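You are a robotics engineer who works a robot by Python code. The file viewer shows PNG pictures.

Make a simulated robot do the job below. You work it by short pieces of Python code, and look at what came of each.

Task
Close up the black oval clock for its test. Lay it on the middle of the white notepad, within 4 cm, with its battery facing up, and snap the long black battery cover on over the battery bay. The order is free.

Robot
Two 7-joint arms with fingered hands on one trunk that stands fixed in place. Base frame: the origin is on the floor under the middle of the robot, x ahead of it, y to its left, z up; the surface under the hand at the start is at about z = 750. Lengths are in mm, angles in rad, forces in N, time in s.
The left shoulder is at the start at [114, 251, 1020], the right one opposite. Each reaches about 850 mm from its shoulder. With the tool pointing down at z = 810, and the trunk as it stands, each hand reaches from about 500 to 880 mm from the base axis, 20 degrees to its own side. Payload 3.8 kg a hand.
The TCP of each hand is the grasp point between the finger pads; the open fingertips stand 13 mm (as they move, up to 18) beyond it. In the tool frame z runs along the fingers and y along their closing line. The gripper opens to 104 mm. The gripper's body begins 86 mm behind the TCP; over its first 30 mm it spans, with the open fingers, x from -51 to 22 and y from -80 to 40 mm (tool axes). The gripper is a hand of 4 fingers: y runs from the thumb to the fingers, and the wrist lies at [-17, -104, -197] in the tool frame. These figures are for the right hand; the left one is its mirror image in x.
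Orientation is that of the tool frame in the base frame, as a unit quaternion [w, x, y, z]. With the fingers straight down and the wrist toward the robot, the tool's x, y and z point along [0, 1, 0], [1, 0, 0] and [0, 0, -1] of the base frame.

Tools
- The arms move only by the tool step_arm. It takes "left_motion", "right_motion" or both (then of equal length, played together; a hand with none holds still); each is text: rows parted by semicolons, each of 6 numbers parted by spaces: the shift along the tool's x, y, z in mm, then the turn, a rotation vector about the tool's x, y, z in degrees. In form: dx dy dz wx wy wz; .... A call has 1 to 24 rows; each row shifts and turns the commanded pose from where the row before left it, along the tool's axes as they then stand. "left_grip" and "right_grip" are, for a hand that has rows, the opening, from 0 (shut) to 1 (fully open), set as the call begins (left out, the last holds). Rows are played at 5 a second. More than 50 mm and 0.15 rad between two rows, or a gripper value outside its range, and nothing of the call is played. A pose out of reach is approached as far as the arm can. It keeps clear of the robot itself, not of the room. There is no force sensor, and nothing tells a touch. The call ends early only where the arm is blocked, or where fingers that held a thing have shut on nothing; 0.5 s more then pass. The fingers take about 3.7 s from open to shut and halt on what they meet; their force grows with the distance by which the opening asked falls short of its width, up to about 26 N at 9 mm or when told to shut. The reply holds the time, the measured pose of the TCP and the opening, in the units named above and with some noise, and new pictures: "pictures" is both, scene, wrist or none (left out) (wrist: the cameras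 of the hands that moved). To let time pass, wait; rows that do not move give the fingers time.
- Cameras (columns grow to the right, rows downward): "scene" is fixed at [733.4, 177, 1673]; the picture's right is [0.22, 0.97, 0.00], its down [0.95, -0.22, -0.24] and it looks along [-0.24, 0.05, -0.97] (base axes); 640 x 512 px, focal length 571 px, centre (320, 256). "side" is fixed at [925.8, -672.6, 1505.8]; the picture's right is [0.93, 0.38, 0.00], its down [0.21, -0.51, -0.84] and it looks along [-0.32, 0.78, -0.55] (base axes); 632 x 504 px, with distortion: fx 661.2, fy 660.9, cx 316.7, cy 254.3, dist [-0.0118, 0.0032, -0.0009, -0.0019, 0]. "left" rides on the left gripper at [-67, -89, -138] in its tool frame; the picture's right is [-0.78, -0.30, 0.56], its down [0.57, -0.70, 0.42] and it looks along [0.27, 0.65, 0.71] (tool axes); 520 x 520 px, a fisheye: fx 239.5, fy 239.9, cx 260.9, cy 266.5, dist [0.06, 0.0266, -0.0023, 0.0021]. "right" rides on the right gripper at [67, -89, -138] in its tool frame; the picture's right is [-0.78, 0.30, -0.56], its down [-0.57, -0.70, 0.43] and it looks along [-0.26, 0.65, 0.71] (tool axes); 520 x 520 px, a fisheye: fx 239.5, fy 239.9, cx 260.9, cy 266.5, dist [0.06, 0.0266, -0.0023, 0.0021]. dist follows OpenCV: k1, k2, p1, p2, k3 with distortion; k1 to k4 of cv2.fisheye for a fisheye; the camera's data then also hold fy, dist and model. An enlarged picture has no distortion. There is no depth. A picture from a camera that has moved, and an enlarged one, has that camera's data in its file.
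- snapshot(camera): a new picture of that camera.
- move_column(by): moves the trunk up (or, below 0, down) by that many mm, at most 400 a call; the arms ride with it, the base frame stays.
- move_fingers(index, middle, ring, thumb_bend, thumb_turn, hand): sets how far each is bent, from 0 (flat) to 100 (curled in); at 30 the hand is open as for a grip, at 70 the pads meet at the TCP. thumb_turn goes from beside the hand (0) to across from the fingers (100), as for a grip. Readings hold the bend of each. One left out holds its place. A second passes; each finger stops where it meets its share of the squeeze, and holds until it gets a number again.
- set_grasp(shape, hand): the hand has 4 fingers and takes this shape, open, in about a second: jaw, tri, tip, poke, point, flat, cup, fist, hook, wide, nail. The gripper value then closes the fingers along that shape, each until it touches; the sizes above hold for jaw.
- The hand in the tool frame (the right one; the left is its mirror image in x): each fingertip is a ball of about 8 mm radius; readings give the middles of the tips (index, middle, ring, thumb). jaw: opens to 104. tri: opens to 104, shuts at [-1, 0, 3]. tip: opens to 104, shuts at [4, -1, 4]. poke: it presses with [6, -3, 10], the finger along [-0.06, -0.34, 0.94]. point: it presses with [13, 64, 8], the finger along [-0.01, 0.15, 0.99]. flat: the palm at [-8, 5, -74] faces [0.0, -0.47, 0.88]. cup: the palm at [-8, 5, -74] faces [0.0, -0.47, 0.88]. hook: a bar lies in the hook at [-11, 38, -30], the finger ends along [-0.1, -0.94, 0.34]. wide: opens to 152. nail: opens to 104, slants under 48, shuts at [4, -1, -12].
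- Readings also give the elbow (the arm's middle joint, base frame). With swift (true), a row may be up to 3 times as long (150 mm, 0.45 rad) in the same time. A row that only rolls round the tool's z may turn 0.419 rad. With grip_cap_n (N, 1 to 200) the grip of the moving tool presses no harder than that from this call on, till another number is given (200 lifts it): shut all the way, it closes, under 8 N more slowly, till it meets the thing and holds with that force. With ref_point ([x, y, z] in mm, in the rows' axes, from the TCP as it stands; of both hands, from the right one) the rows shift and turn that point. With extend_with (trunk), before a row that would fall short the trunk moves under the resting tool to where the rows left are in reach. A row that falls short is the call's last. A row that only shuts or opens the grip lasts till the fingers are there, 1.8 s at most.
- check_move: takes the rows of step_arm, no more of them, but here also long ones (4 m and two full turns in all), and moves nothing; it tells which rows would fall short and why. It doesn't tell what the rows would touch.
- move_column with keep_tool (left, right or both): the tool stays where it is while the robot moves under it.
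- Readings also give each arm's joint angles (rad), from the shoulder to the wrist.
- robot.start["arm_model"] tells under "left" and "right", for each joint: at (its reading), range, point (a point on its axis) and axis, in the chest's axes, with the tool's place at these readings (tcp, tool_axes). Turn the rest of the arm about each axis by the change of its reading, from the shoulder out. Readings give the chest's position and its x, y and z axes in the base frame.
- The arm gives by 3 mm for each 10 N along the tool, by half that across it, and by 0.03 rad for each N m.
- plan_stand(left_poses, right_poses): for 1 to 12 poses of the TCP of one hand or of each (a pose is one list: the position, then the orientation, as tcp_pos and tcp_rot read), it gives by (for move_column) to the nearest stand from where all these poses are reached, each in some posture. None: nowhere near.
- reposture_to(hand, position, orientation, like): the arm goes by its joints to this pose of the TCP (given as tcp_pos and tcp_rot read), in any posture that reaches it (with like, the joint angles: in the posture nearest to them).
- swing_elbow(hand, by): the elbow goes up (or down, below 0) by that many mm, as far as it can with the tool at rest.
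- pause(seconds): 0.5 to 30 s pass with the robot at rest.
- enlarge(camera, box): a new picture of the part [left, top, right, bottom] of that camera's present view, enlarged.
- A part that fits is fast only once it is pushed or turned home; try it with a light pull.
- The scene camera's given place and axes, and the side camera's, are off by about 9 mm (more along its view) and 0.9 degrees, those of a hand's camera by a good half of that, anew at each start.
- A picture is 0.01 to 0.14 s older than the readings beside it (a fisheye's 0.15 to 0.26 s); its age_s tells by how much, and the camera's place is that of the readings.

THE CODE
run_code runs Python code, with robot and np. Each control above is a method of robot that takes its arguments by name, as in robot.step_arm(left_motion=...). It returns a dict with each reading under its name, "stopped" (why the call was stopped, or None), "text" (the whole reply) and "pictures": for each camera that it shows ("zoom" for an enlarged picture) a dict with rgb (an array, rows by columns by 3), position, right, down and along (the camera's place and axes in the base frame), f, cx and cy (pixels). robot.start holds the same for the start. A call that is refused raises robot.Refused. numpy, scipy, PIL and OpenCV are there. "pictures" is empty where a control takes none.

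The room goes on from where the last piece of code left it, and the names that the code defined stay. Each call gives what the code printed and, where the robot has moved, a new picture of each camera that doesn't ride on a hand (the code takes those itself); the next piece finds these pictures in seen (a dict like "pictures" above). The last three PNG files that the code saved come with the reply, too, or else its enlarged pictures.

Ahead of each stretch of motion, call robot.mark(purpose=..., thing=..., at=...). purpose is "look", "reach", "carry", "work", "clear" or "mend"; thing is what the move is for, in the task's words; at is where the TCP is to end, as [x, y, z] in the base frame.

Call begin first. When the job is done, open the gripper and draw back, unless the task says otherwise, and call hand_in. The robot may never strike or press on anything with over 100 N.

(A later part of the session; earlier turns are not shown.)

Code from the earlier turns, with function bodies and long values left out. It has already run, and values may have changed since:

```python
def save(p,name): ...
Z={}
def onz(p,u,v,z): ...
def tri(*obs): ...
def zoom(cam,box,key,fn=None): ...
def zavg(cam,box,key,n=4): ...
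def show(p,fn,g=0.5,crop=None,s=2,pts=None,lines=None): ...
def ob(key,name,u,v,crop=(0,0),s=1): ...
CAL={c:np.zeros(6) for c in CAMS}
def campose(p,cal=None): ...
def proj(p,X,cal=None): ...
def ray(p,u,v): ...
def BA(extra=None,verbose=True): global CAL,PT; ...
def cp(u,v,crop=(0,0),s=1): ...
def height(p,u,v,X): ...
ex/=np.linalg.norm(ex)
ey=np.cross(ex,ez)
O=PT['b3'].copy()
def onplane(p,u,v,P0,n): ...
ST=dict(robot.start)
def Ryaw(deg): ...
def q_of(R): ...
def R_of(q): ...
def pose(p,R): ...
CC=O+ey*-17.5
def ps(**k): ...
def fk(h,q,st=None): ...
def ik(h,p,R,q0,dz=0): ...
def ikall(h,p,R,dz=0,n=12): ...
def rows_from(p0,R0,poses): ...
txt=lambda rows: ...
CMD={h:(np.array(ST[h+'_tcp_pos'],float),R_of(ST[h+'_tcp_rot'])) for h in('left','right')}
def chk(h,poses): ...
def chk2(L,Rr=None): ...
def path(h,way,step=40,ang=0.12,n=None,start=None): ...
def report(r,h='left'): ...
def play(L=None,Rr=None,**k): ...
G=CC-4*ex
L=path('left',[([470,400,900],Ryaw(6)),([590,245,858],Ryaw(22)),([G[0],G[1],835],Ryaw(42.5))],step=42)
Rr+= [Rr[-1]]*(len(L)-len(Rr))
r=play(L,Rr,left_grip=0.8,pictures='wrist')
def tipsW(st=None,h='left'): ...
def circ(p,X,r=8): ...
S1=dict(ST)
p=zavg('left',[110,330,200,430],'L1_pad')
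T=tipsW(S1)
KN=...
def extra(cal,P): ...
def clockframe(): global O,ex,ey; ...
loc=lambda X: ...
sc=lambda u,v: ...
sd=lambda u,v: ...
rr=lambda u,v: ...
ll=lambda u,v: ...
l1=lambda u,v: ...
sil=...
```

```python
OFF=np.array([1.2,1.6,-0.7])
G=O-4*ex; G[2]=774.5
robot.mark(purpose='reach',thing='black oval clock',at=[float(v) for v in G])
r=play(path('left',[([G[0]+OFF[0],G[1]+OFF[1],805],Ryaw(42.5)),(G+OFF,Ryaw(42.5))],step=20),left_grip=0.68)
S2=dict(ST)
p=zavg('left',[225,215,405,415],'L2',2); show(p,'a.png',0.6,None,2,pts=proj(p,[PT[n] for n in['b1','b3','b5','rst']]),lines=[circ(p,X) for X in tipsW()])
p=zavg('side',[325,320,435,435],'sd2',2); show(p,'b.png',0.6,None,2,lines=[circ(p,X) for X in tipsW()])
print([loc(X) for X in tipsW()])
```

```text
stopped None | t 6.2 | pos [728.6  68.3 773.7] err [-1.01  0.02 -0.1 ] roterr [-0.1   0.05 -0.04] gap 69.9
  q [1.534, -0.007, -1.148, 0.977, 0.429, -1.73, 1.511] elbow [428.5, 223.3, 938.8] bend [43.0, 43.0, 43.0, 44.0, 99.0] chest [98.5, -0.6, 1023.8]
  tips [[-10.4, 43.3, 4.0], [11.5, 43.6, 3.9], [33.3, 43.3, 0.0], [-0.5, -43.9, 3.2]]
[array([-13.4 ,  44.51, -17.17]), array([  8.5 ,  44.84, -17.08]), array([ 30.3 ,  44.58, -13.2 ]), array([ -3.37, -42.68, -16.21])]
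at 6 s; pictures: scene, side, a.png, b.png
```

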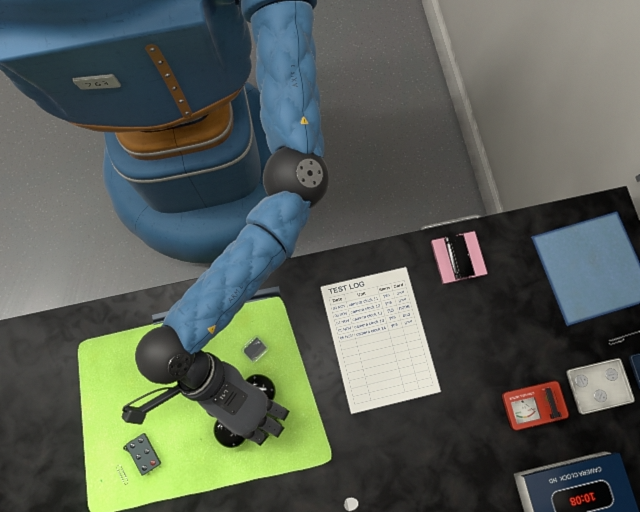

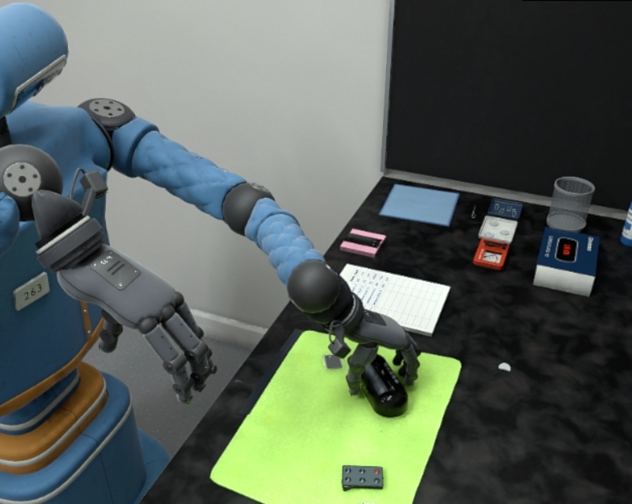

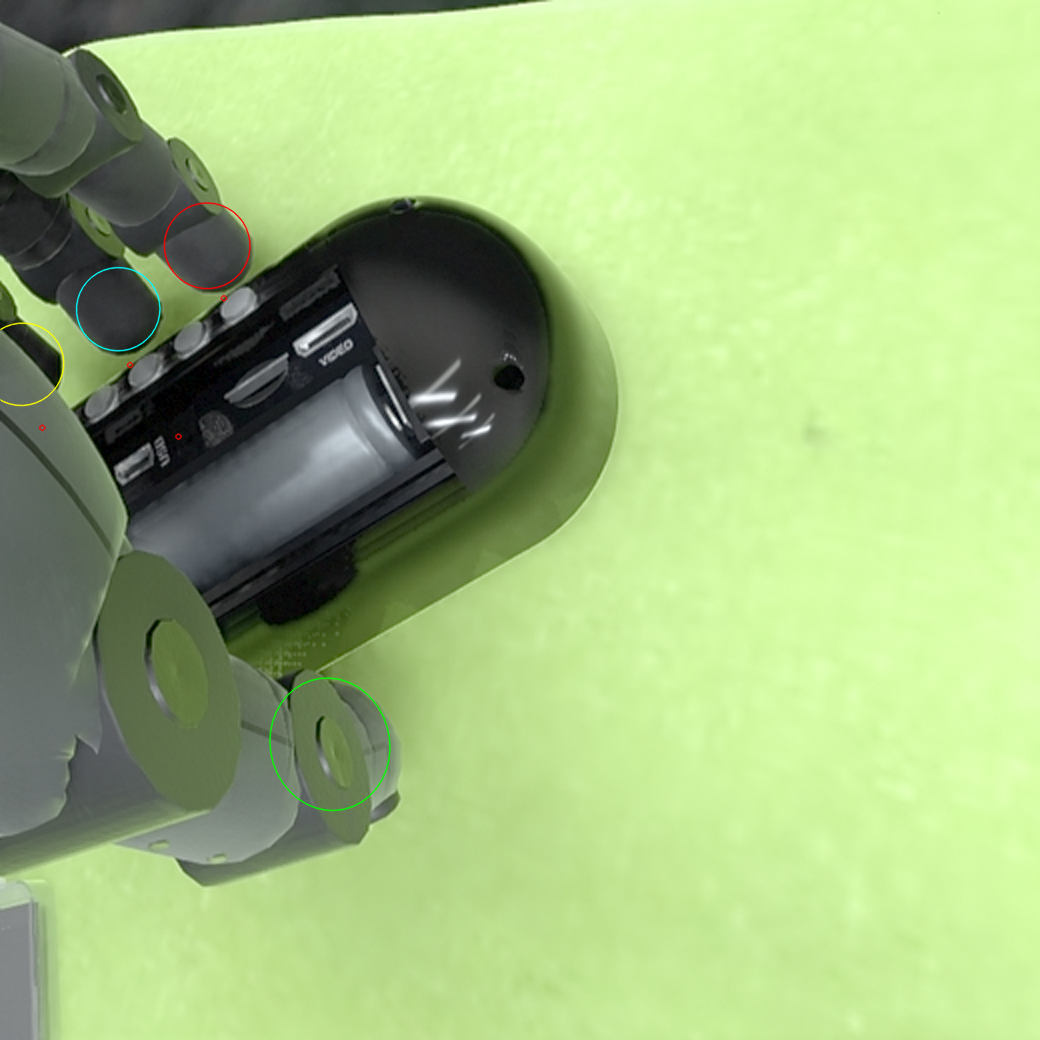

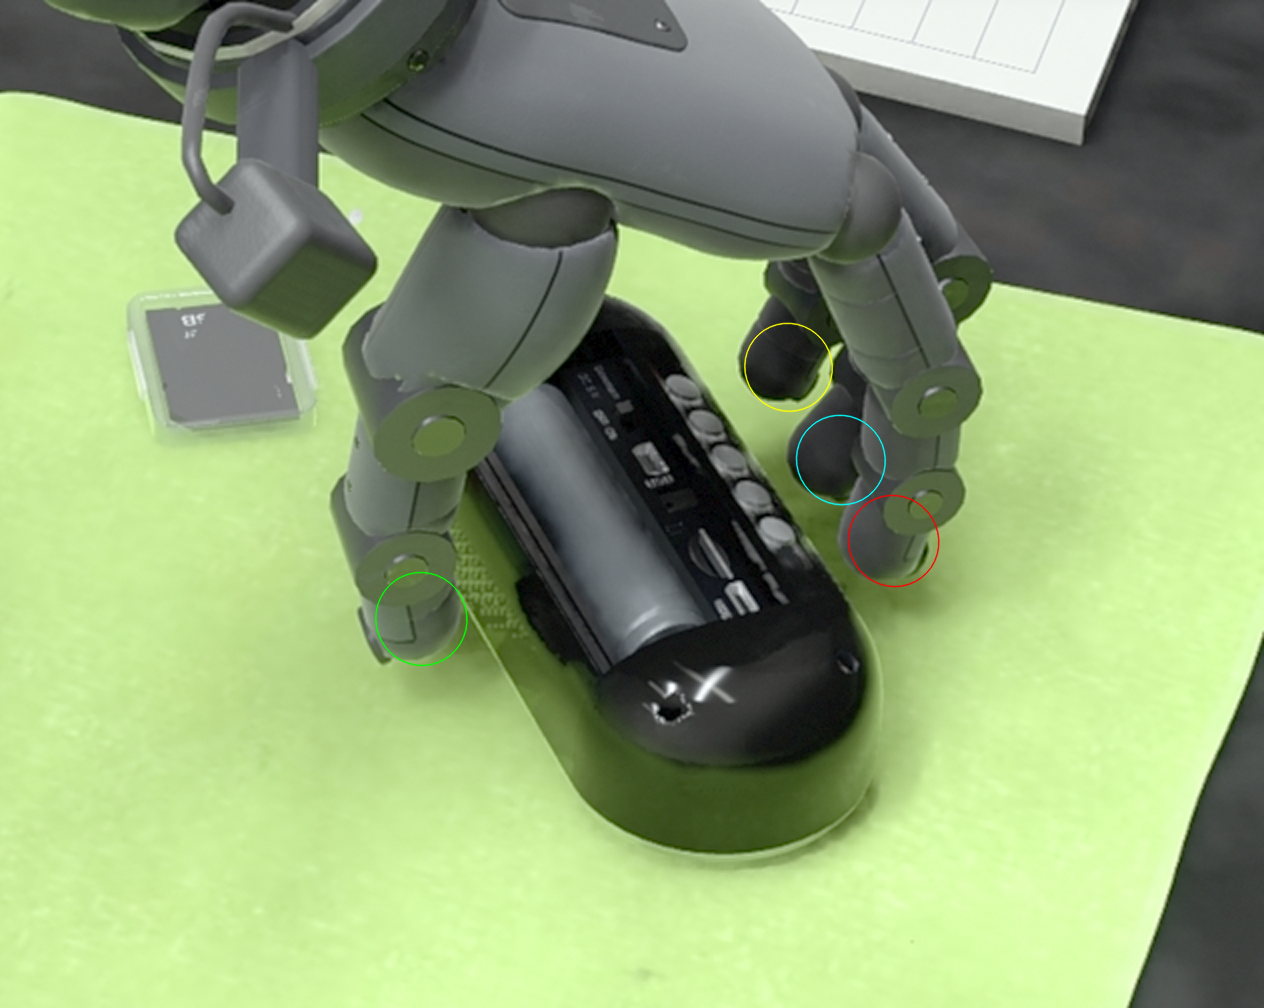

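```python
r=play([CMD['left']],left_grip=0.0,grip_cap_n=14)
S3=dict(ST)
p=zavg('left',[225,215,405,415],'L3',2); show(p,'a.png',0.6,None,2,pts=proj(p,[PT[n] for n in['b1','b3','b5','rst']]),lines=[circ(p,X) for X in tipsW()])
p=zavg('side',[325,320,435,435],'sd3',2); show(p,'b.png',0.6,None,2,lines=[circ(p,X) for X in tipsW()],pts=proj(p,[PT[n] for n in['b1','b3','b5','rst']]))
print([loc(X) for X in tipsW()])
```

```text
stopped None | t 7.8 | pos [727.5  67.  775.8] err [-2.11 -1.28  2.  ] roterr [-0.15 -0.06 -0.04] gap 49.5
  q [1.536, -0.007, -1.148, 0.977, 0.431, -1.73, 1.511] elbow [424.8, 222.3, 939.1] bend [50.0, 50.0, 51.0, 50.0, 100.0] chest [98.4, -0.6, 1023.9]
  tips [[-10.2, 32.6, 3.7], [11.2, 33.3, 3.7], [31.3, 32.6, -0.2], [0.6, -33.4, 3.1]]
[array([-13.41,  32.12, -14.7 ]), array([  7.99,  32.85, -14.76]), array([ 28.1 ,  32.19, -10.91]), array([ -2.51, -33.86, -14.06])]
at 8 s; pictures: scene, side, a.png, b.png
```

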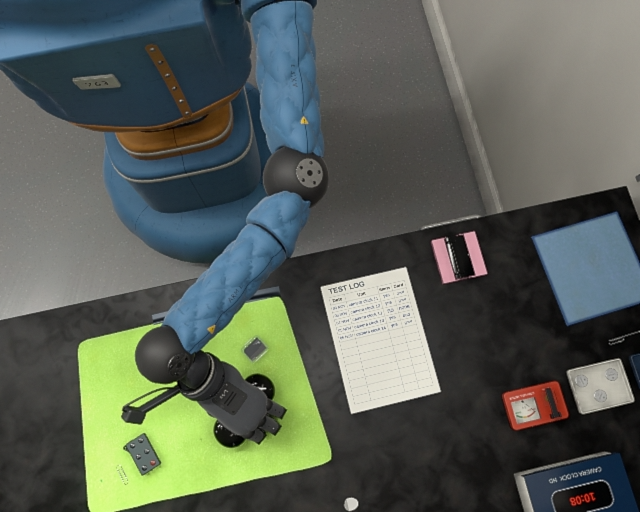

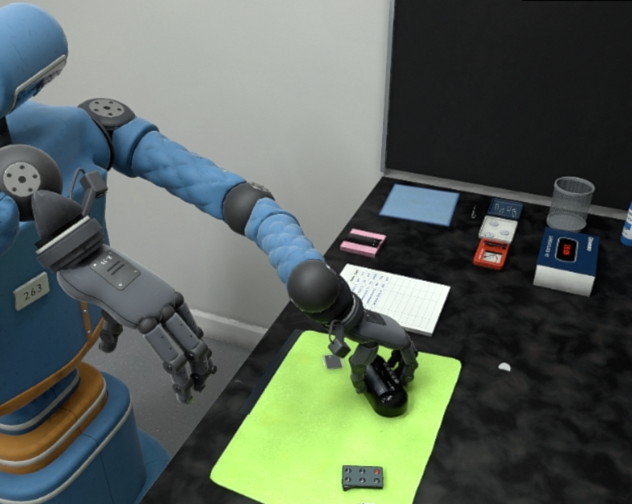

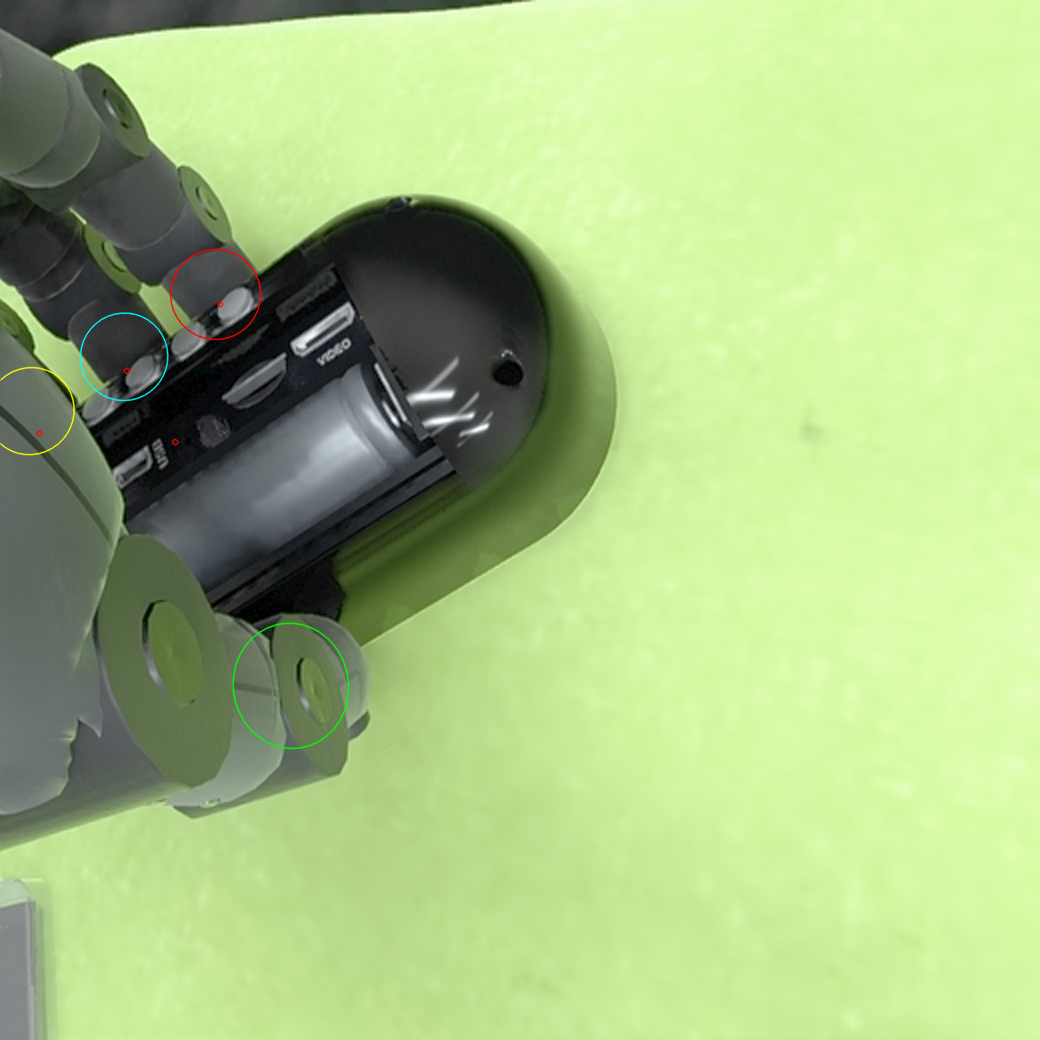

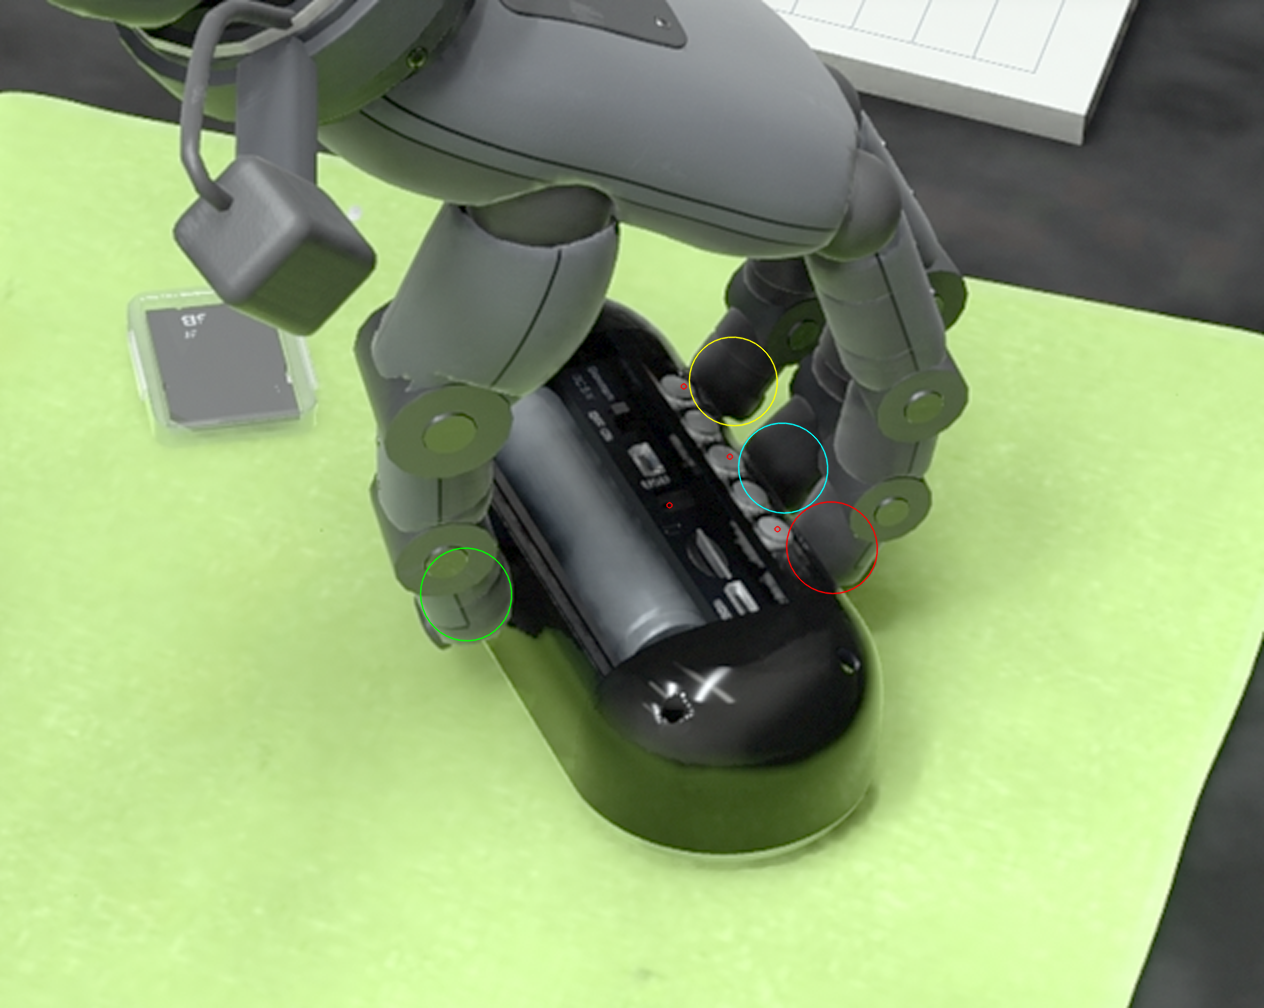

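```python
PADC=np.mean([PT[n] for n in ['pA','pB','pC','pD']],0); print(PADC)
YP=15
GP=PADC-3*Ryaw(YP)[:,0]; GP[2]=774.5+5.7
robot.mark(purpose='carry',thing='black oval clock',at=[float(v) for v in GP])
p0=CMD['left'][0]
r=play(path('left',[(p0+[-1,4,32],Ryaw(42.5))],step=14))
S4=dict(ST)
p=zavg('left',[225,215,405,415],'L4',1); show(p,'a.png',0.6,None,2)
p=zavg('side',[325,310,435,425],'sd4',1); show(p,'b.png',0.6,None,2,lines=[circ(p,X) for X in tipsW()])
```

```text
[661.31 304.22 758.68]
stopped None | t 8.9 | pos [728.4  72.5 807. ] err [-0.21  0.22  1.2 ] roterr [-0.05 -0.1  -0.04] gap 49.3
  q [1.576, 0.01, -1.119, 1.012, 0.443, -1.785, 1.484] elbow [430.2, 226.4, 954.1] bend [51.0, 51.0, 51.0, 52.0, 100.0] chest [98.6, -0.6, 1023.9]
  tips [[-10.2, 32.6, 3.7], [11.2, 33.3, 3.7], [31.3, 32.6, -0.2], [0.0, -33.2, 2.1]]
at 9 s; pictures: scene, side, a.png, b.png
```

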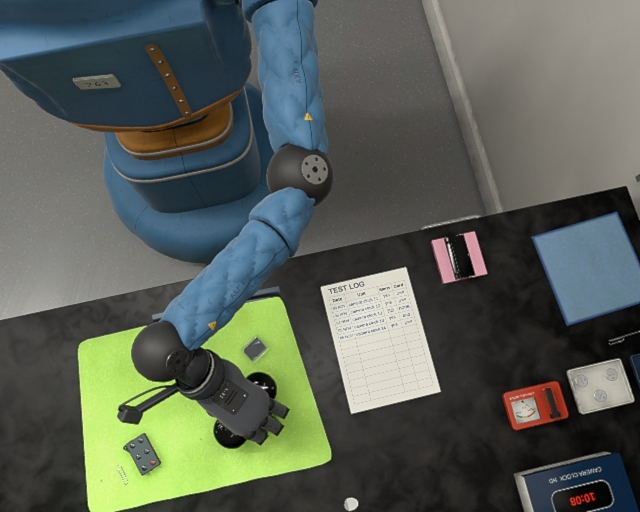

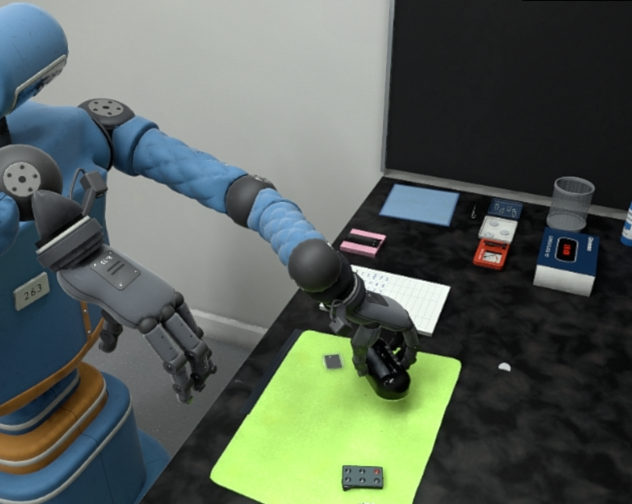

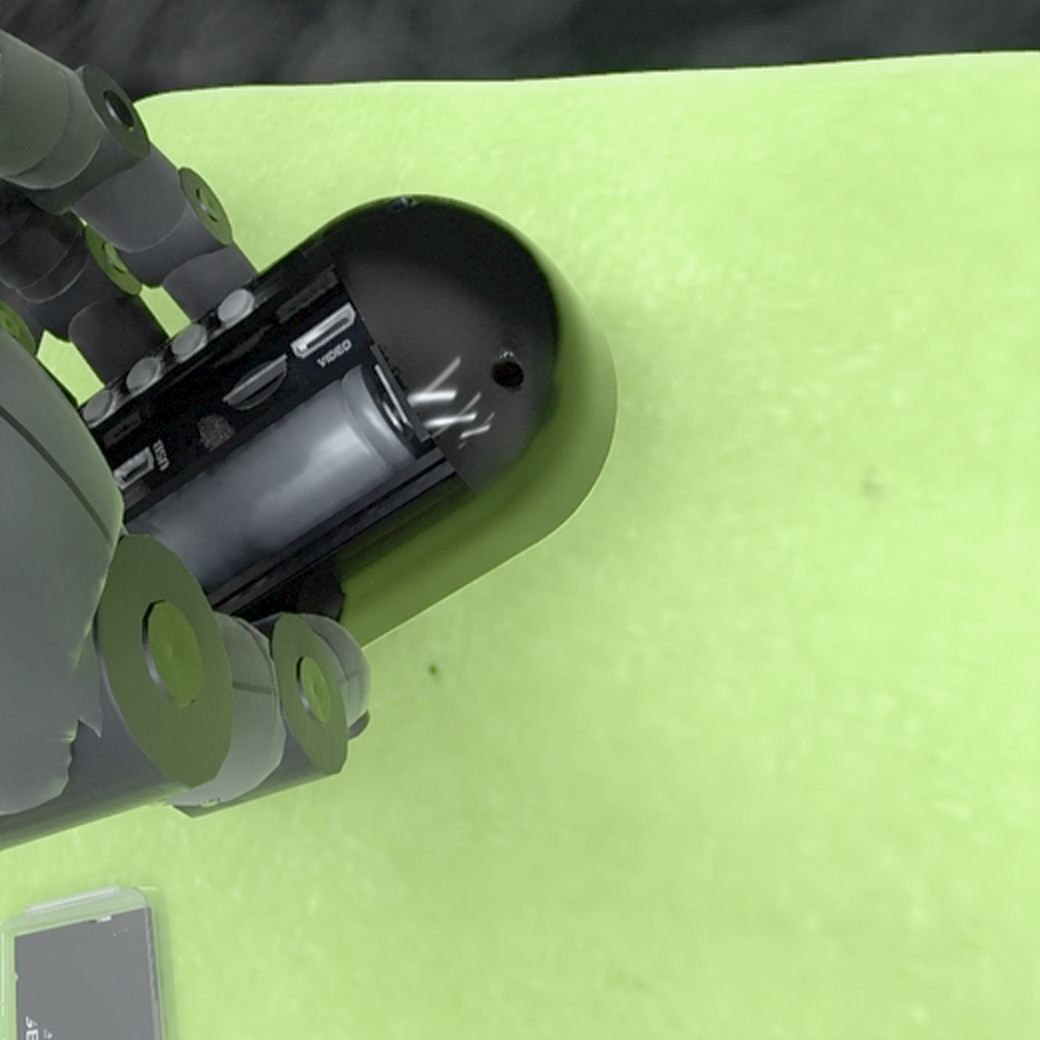

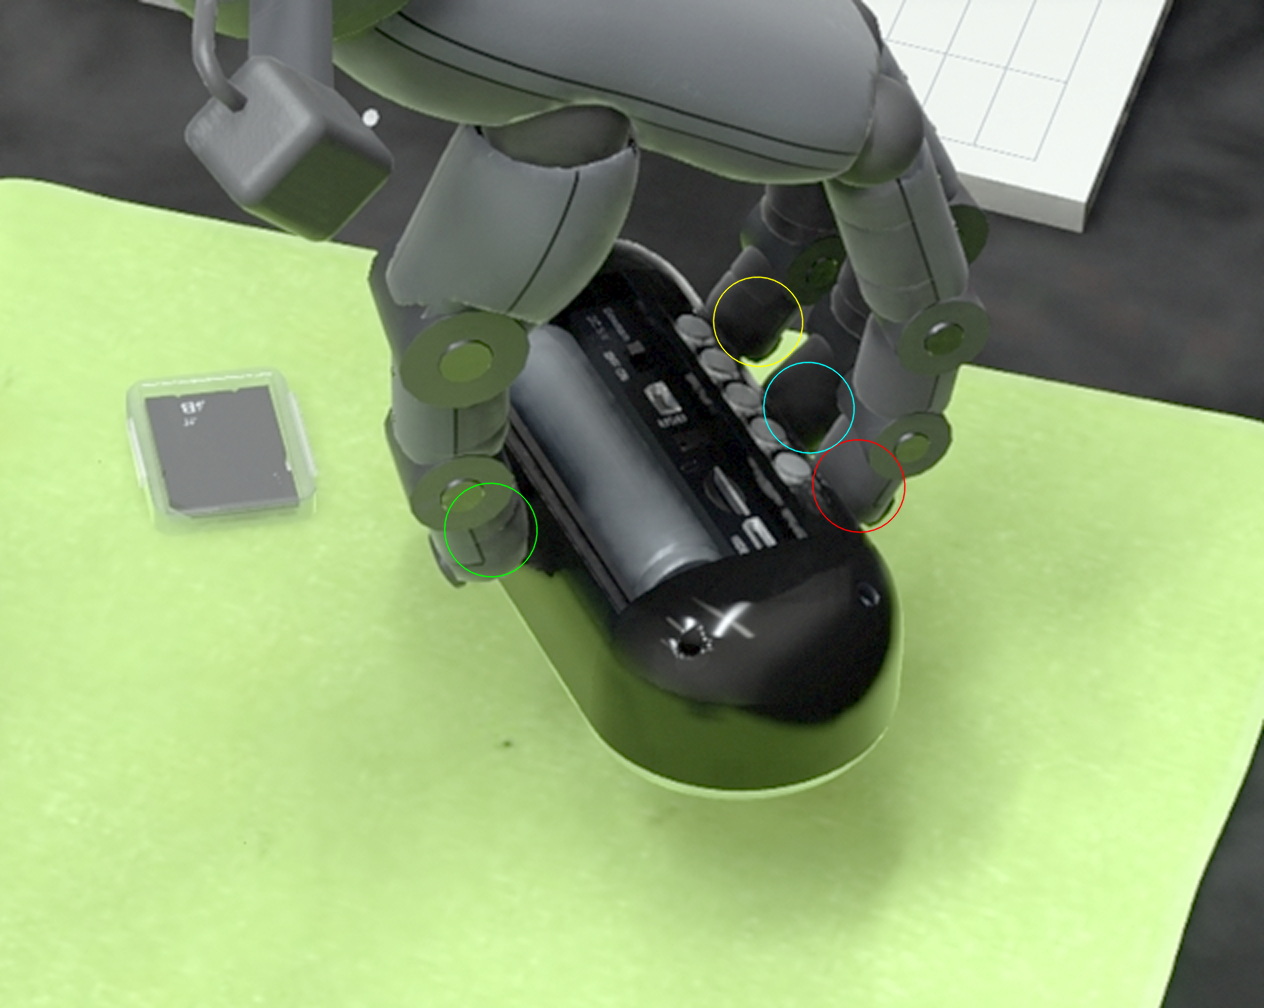

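```python
T=np.array([GP[0]+1.2,GP[1]+0.7,779.0])
L=path('left',[([697,190,818],Ryaw(29)),([T[0]+2,T[1]-8,802],Ryaw(YP+1)),(T+[0,0,9],Ryaw(YP))],step=32)+[(T+[0,0,3],Ryaw(YP)),(T,Ryaw(YP))]
print(len(L),[round(np.linalg.norm(r[:3])) for r in rows_from(*CMD['left'],L)])
r=play(L)
S5=dict(ST)
def boxat(cam,X,half):
    p=dict(robot.start['pictures'][cam]); p['cam']=cam; u,v=proj(p,X); return [u-half*1.25,v-half,u+half*1.25,v+half]
p=zavg('left',[225,215,405,415],'L5',1); show(p,'a.png',0.6,None,2)
p=zavg('side',boxat('side',T,45),'sd5',1); show(p,'b.png',0.6,None,2,lines=[circ(p,X) for X in tipsW()])
```

```text
12 [15, 25, 29, 28, 28, 31, 32, 29, 19, 15, 6, 3]
stopped None | t 11.6 | pos [660.7 302.9 781.3] err [-2.59  0.88  2.3 ] roterr [ 0.18 -0.14  0.11] gap 49.3
  q [1.328, 0.853, -1.009, 1.759, 0.724, -1.447, 1.018] elbow [323.0, 477.2, 924.8] bend [51.0, 51.0, 51.0, 52.0, 100.0] chest [100.1, 0.1, 1024.0]
  tips [[-10.2, 32.6, 3.7], [11.2, 33.3, 3.7], [31.3, 32.6, -0.2], [-0.5, -33.4, 2.8]]
at 12 s; pictures: scene, side, a.png, b.png
```

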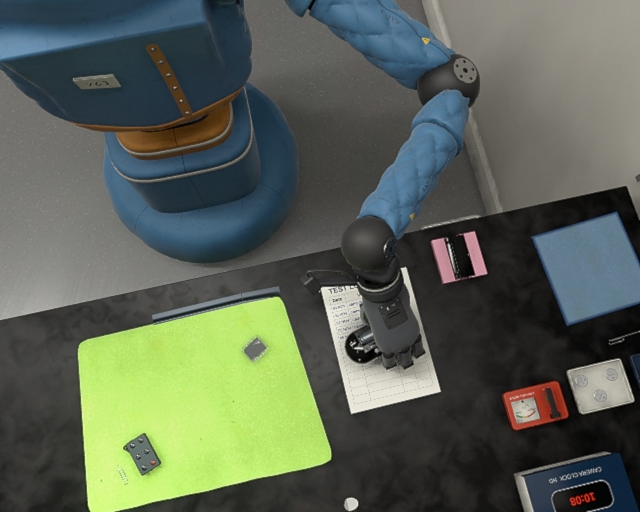

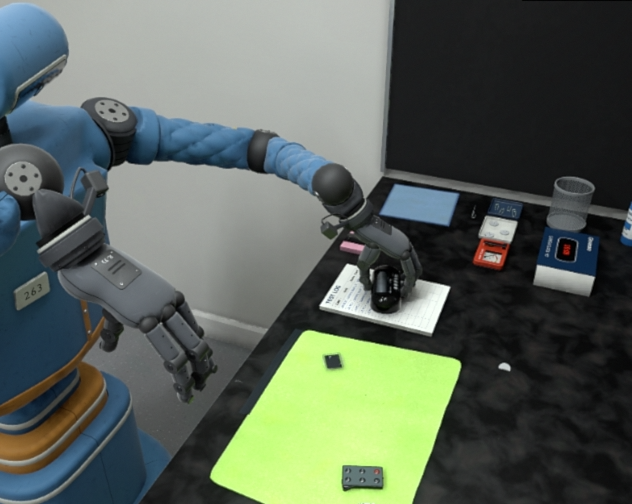

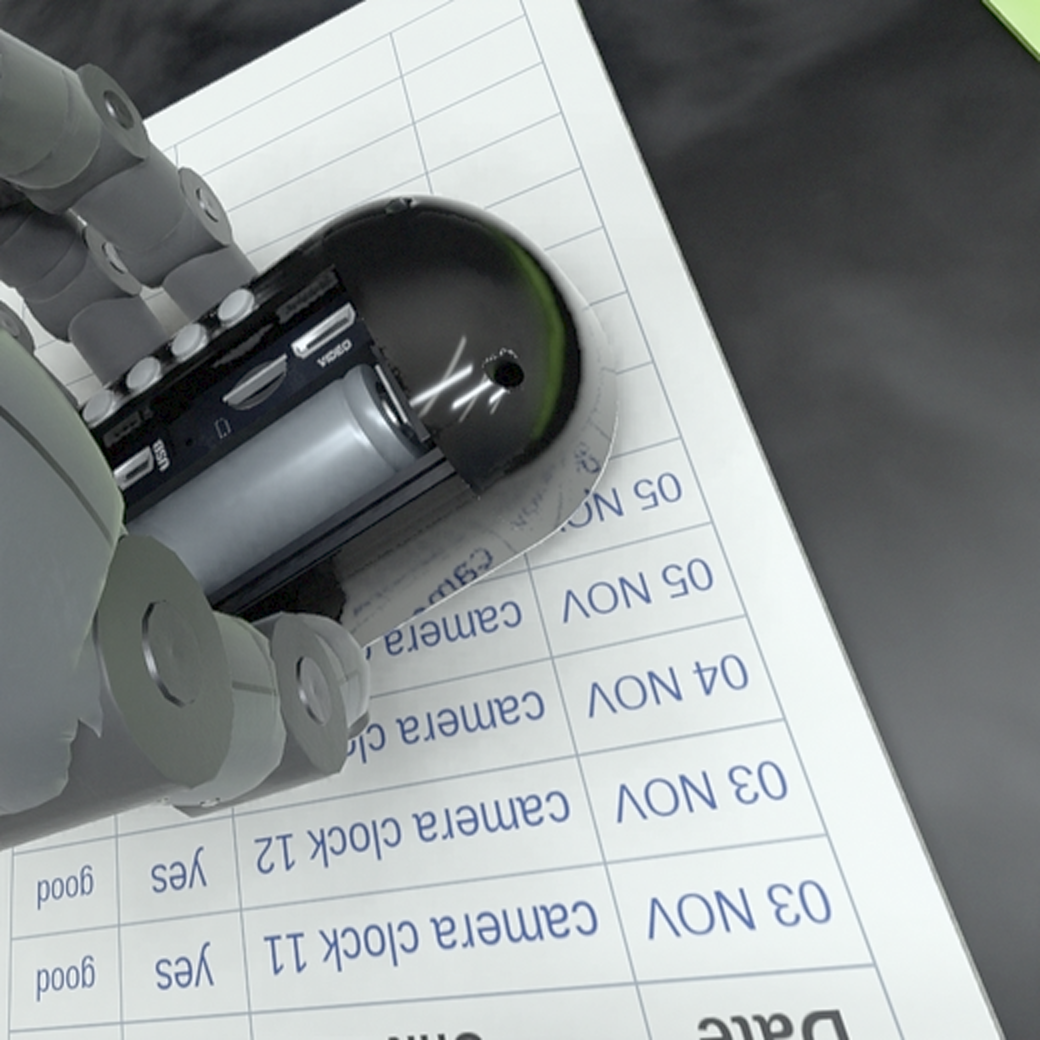

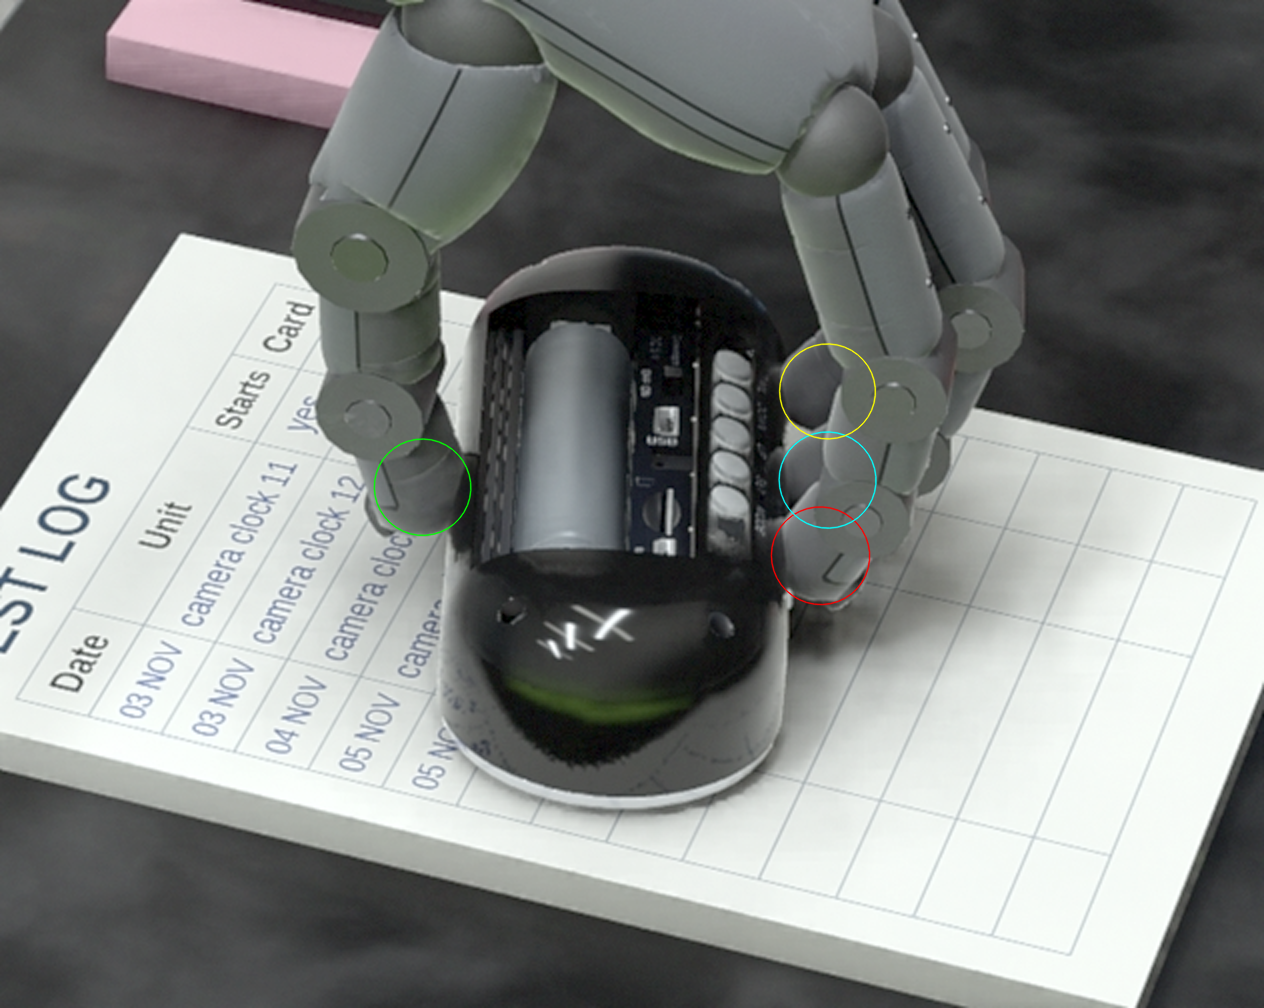

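```python
p=zavg('scene',boxat('scene',T,42),'sc5',2); show(p,'a.png',0.6,None,2,lines=[circ(p,X) for X in tipsW()])
print(tri(sc(63,920),sd(577,843)),tri(sc(333,1117),sd(912,752)))
print(tri((Z['L5'],*cp(508,373,s=2)),(Z['sd5'],*cp(512,610,s=2))),tri((Z['L3'],*cp(508,373,s=2)),(Z['sd3'],*cp(672,709,s=2))))
p=zavg('side',[425,340,485,388],'sd_mat',2); show(p,'b.png',0.6,None,2)
```

```text
(array([747.06,  22.11, 783.62]), [0.15, 0.15]) (array([771.22,  44.8 , 783.03]), [0.07, 0.07])
(array([657.18, 252.35, 789.5 ]), [0.29, 0.29]) (array([747.54,  19.06, 786.15]), [0.47, 0.47])
at 12 s; pictures: a.png, b.png
```

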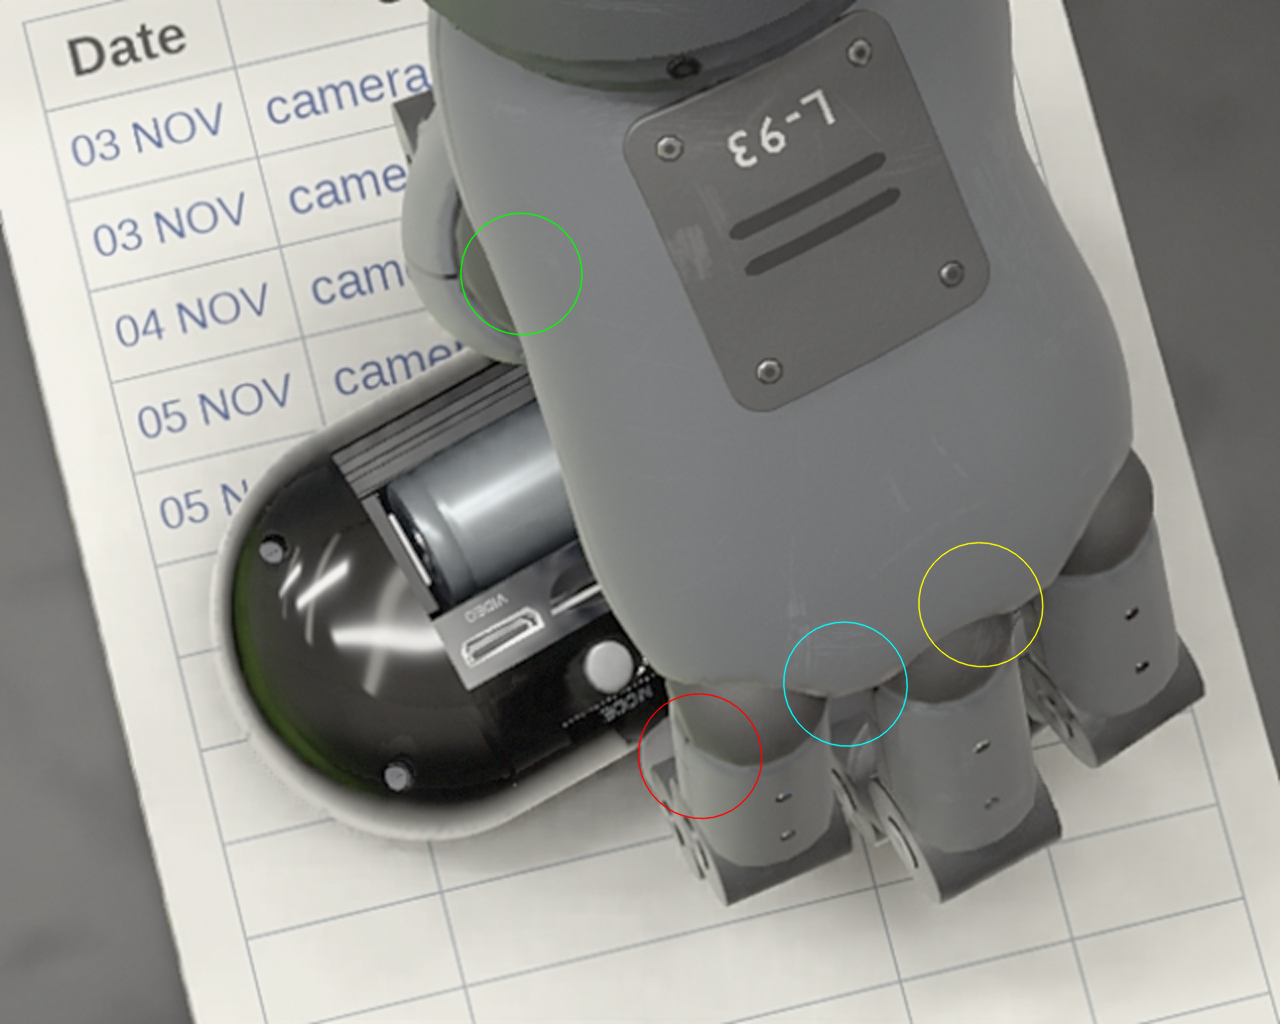

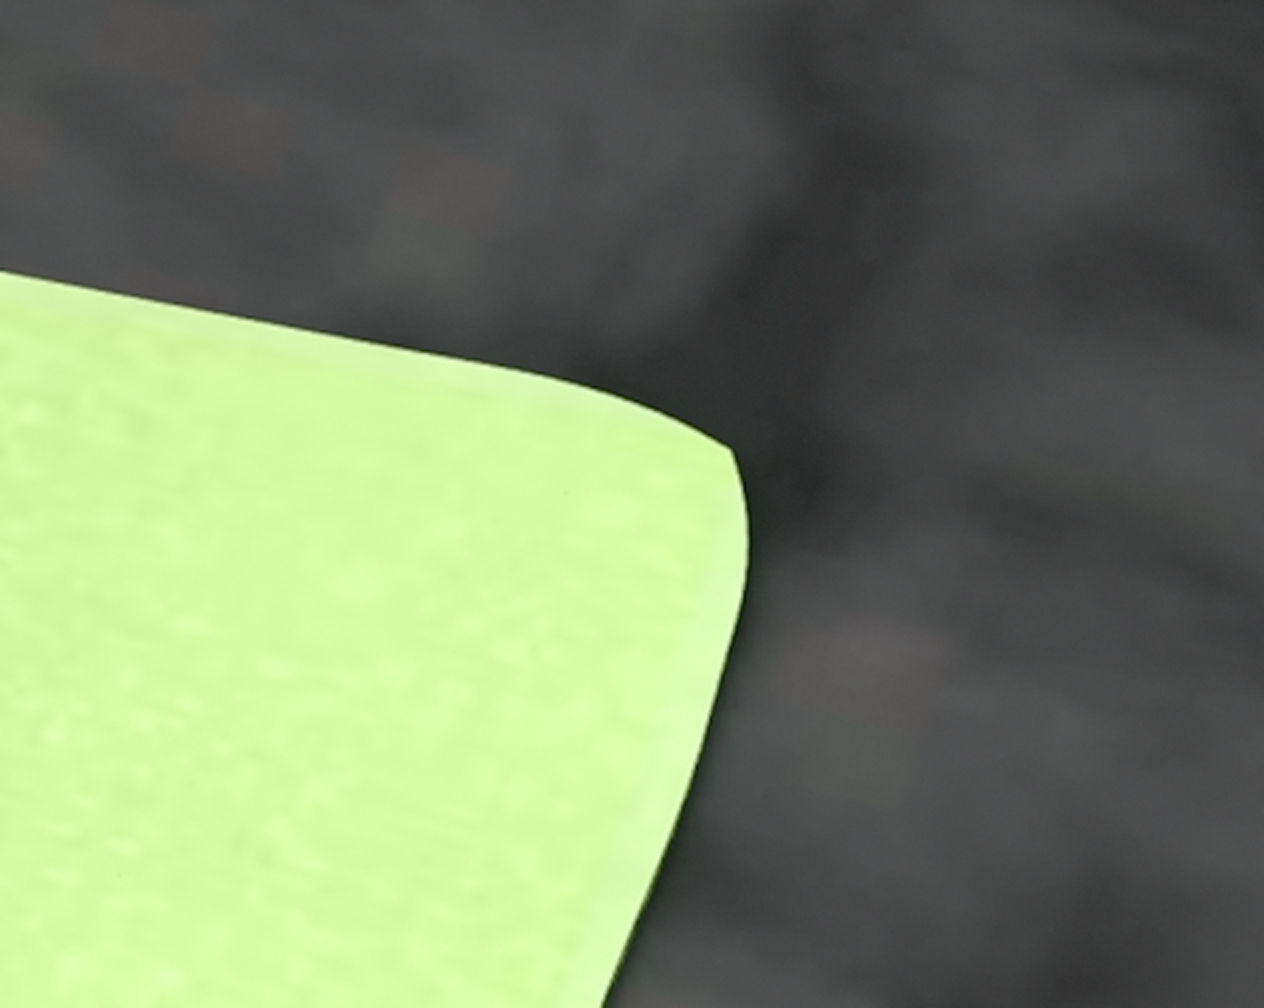

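```python
V=lambda k,u,v,s=2,crop=(0,0):(Z[k],*cp(u,v,crop,s))
a=tri(V('sc5',273,549),V('sd5',512,610)); b=tri(V('sc5',398,776),V('sd5',720,626)); c=tri(V('sc5',609,665),V('sd5',730,500)); print(a,b,c,PT['b5'])
m=(a[0]+b[0])/2; e=Ryaw(YP)[:,0]; end=m-e*(62-49.3)
print(end,height(Z['sd5'],*cp(620,810,s=2),end))
end0=O-62*ex; print(end0, proj(Z['sd_clock'],[end0[0],end0[1],753]))
t=np.linspace(0,np.pi,60)
for z in (751,752,753,754,755):
    rim=np.array([O-35*ex+27*(np.cos(k)*ey-np.sin(k)*ex) for k in t]); rim[:,2]=z
    print(z,proj(Z['sd2'],rim)[:,1].max()*2+0.5)
```

```text
(array([657.58, 252.36, 789.78]), [0.15, 0.15]) (array([689.33, 261.45, 789.46]), [0.08, 0.08]) (array([681.72, 291.03, 792.28]), [0.01, 0.01]) [751.73  67.16 786.81]
[676.75 244.63 789.62] (np.float64(760.931577713652), array([-8.55, -0.6 ]))
[767.63  23.95 786.8 ] [410.53 439.27]
751 878.1767906250521
752 874.0887173062093
753 869.9961249162792
754 865.8990059578556
755 861.7973529169384
at 12 s; pictures: none, as the robot has not moved
```

```python
p0=CMD['left'][0]
play([(p0+[0,0,-1.2],Ryaw(YP))])
robot.mark(purpose='clear',thing='black oval clock',at=[float(p0[0]-8),float(p0[1]+14),832])
play([CMD['left']],left_grip=0.72)
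r=play(path('left',[(p0+[0,0,30],Ryaw(YP)),(p0+[-8,14,52],Ryaw(YP+6))],step=22))
robot.mark(purpose='reach',thing='long black battery cover',at=[558,469,765])
r=robot.set_grasp(shape='nail',hand='left'); report(r); print(r['text'])
S6=dict(ST)
p=zavg('left',[225,215,425,435],'L6',2); show(p,'a.png',0.6,None,2,lines=[circ(p,X) for X in tipsW()])
p=zavg('side',boxat('side',T+[0,0,30],55),'sd6',2); show(p,'b.png',0.6,None,2,lines=[circ(p,X) for X in tipsW()])
```

```text
stopped None | t 11.8 | pos [660.7 303.  781.2] err [-2.59  0.98  3.4 ] roterr [ 0.09 -0.07  0.11] gap 49.2
  q [1.326, 0.853, -1.009, 1.758, 0.726, -1.447, 1.018] elbow [323.0, 477.2, 924.8] bend [51.0, 51.0, 51.0, 52.0, 100.0] chest [99.9, -0.0, 1024.0]
  tips [[-10.2, 32.6, 3.7], [11.2, 33.3, 3.7], [31.3, 32.6, -0.2], [0.2, -34.0, 2.7]]
stopped None | t 13.8 | pos [661.6 301.7 778.8] err [-1.69 -0.32  1.  ] roterr [0.   0.   0.11] gap 74.4
  q [1.325, 0.852, -1.011, 1.759, 0.723, -1.447, 1.021] elbow [325.5, 476.9, 922.4] bend [41.0, 41.0, 42.0, 42.0, 99.0] chest [100.1, -0.0, 1023.9]
  tips [[-11.1, 45.6, 4.3], [11.1, 45.1, 4.0], [32.8, 45.3, -0.3], [0.2, -47.3, 3.8]]
stopped None | t 15.0 | pos [654.  315.3 832. ] err [-1.29 -0.72  1.  ] roterr [ 0.    0.   -0.13] gap 74.4
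  q [1.403, 0.86, -0.956, 1.789, 0.764, -1.604, 1.061] elbow [331.1, 479.5, 943.9] bend [41.0, 41.0, 42.0, 42.0, 99.0] chest [100.0, 0.2, 1023.9]
  tips [[-11.1, 45.6, 4.3], [11.1, 45.1, 4.0], [32.8, 45.3, -0.3], [0.2, -47.3, 3.8]]
stopped None | t 15.9 | pos [654.2 315.2 832. ] err [-1.09 -0.82  1.  ] roterr [ 0.    0.   -0.13] gap 91.9
  q [1.405, 0.859, -0.958, 1.787, 0.764, -1.604, 1.061] elbow [331.1, 479.5, 943.9] bend [31.0, 92.0, 92.0, 36.0, 98.0] chest [100.1, 0.1, 1023.9]
  tips [[-11.9, 58.2, 2.9], [11.3, -2.8, -44.0], [29.4, -7.3, -49.4], [-0.1, -60.1, 1.1]]
time_s: 15.9
left_tcp_pos: [654.2, 315.2, 832.0]
left_tcp_rot: [0.0, 0.567, 0.823, 0.0]
left_finger_gap: 91.9
left_shape: nail
left_bend: [31.0, 92.0, 92.0, 36.0, 98.0]
left_fingertips: [[-11.9, 58.2, 2.9], [11.3, -2.8, -44.0], [29.4, -7.3, -49.4], [-0.1, -60.1, 1.1]]
left_joint angles: [1.405, 0.859, -0.958, 1.787, 0.764, -1.604, 1.061]
left_elbow: [331.1, 479.5, 943.9]
right_tcp_pos: [560.3, -236.9, 1018.2]
right_tcp_rot: [0.0, 0.707, 0.707, 0.0]
right_finger_gap: 103.9
right_shape: jaw
right_bend: [30.0, 30.0, 30.0, 30.0, 98.0]
right_fingertips: [[11.4, 59.1, 3.0], [-11.6, 59.7, 4.4], [-35.4, 59.5, 0.7], [-0.1, -60.3, 1.1]]
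right_joint angles: [2.016, 0.899, -1.138, 1.977, -1.805, 1.738, -2.145]
right_elbow: [327.9, -486.8, 1075.6]
trunk travel left (down, up): [-175.0, 581.0]
chest position: [100.1, 0.1, 1023.9]
chest axes: [[0.9667, 0.0, -0.2558], [0.0, 1.0, -0.0001], [0.2558, 0.0001, 0.9667]]
at 17 s; pictures: scene, side, a.png, b.png
```

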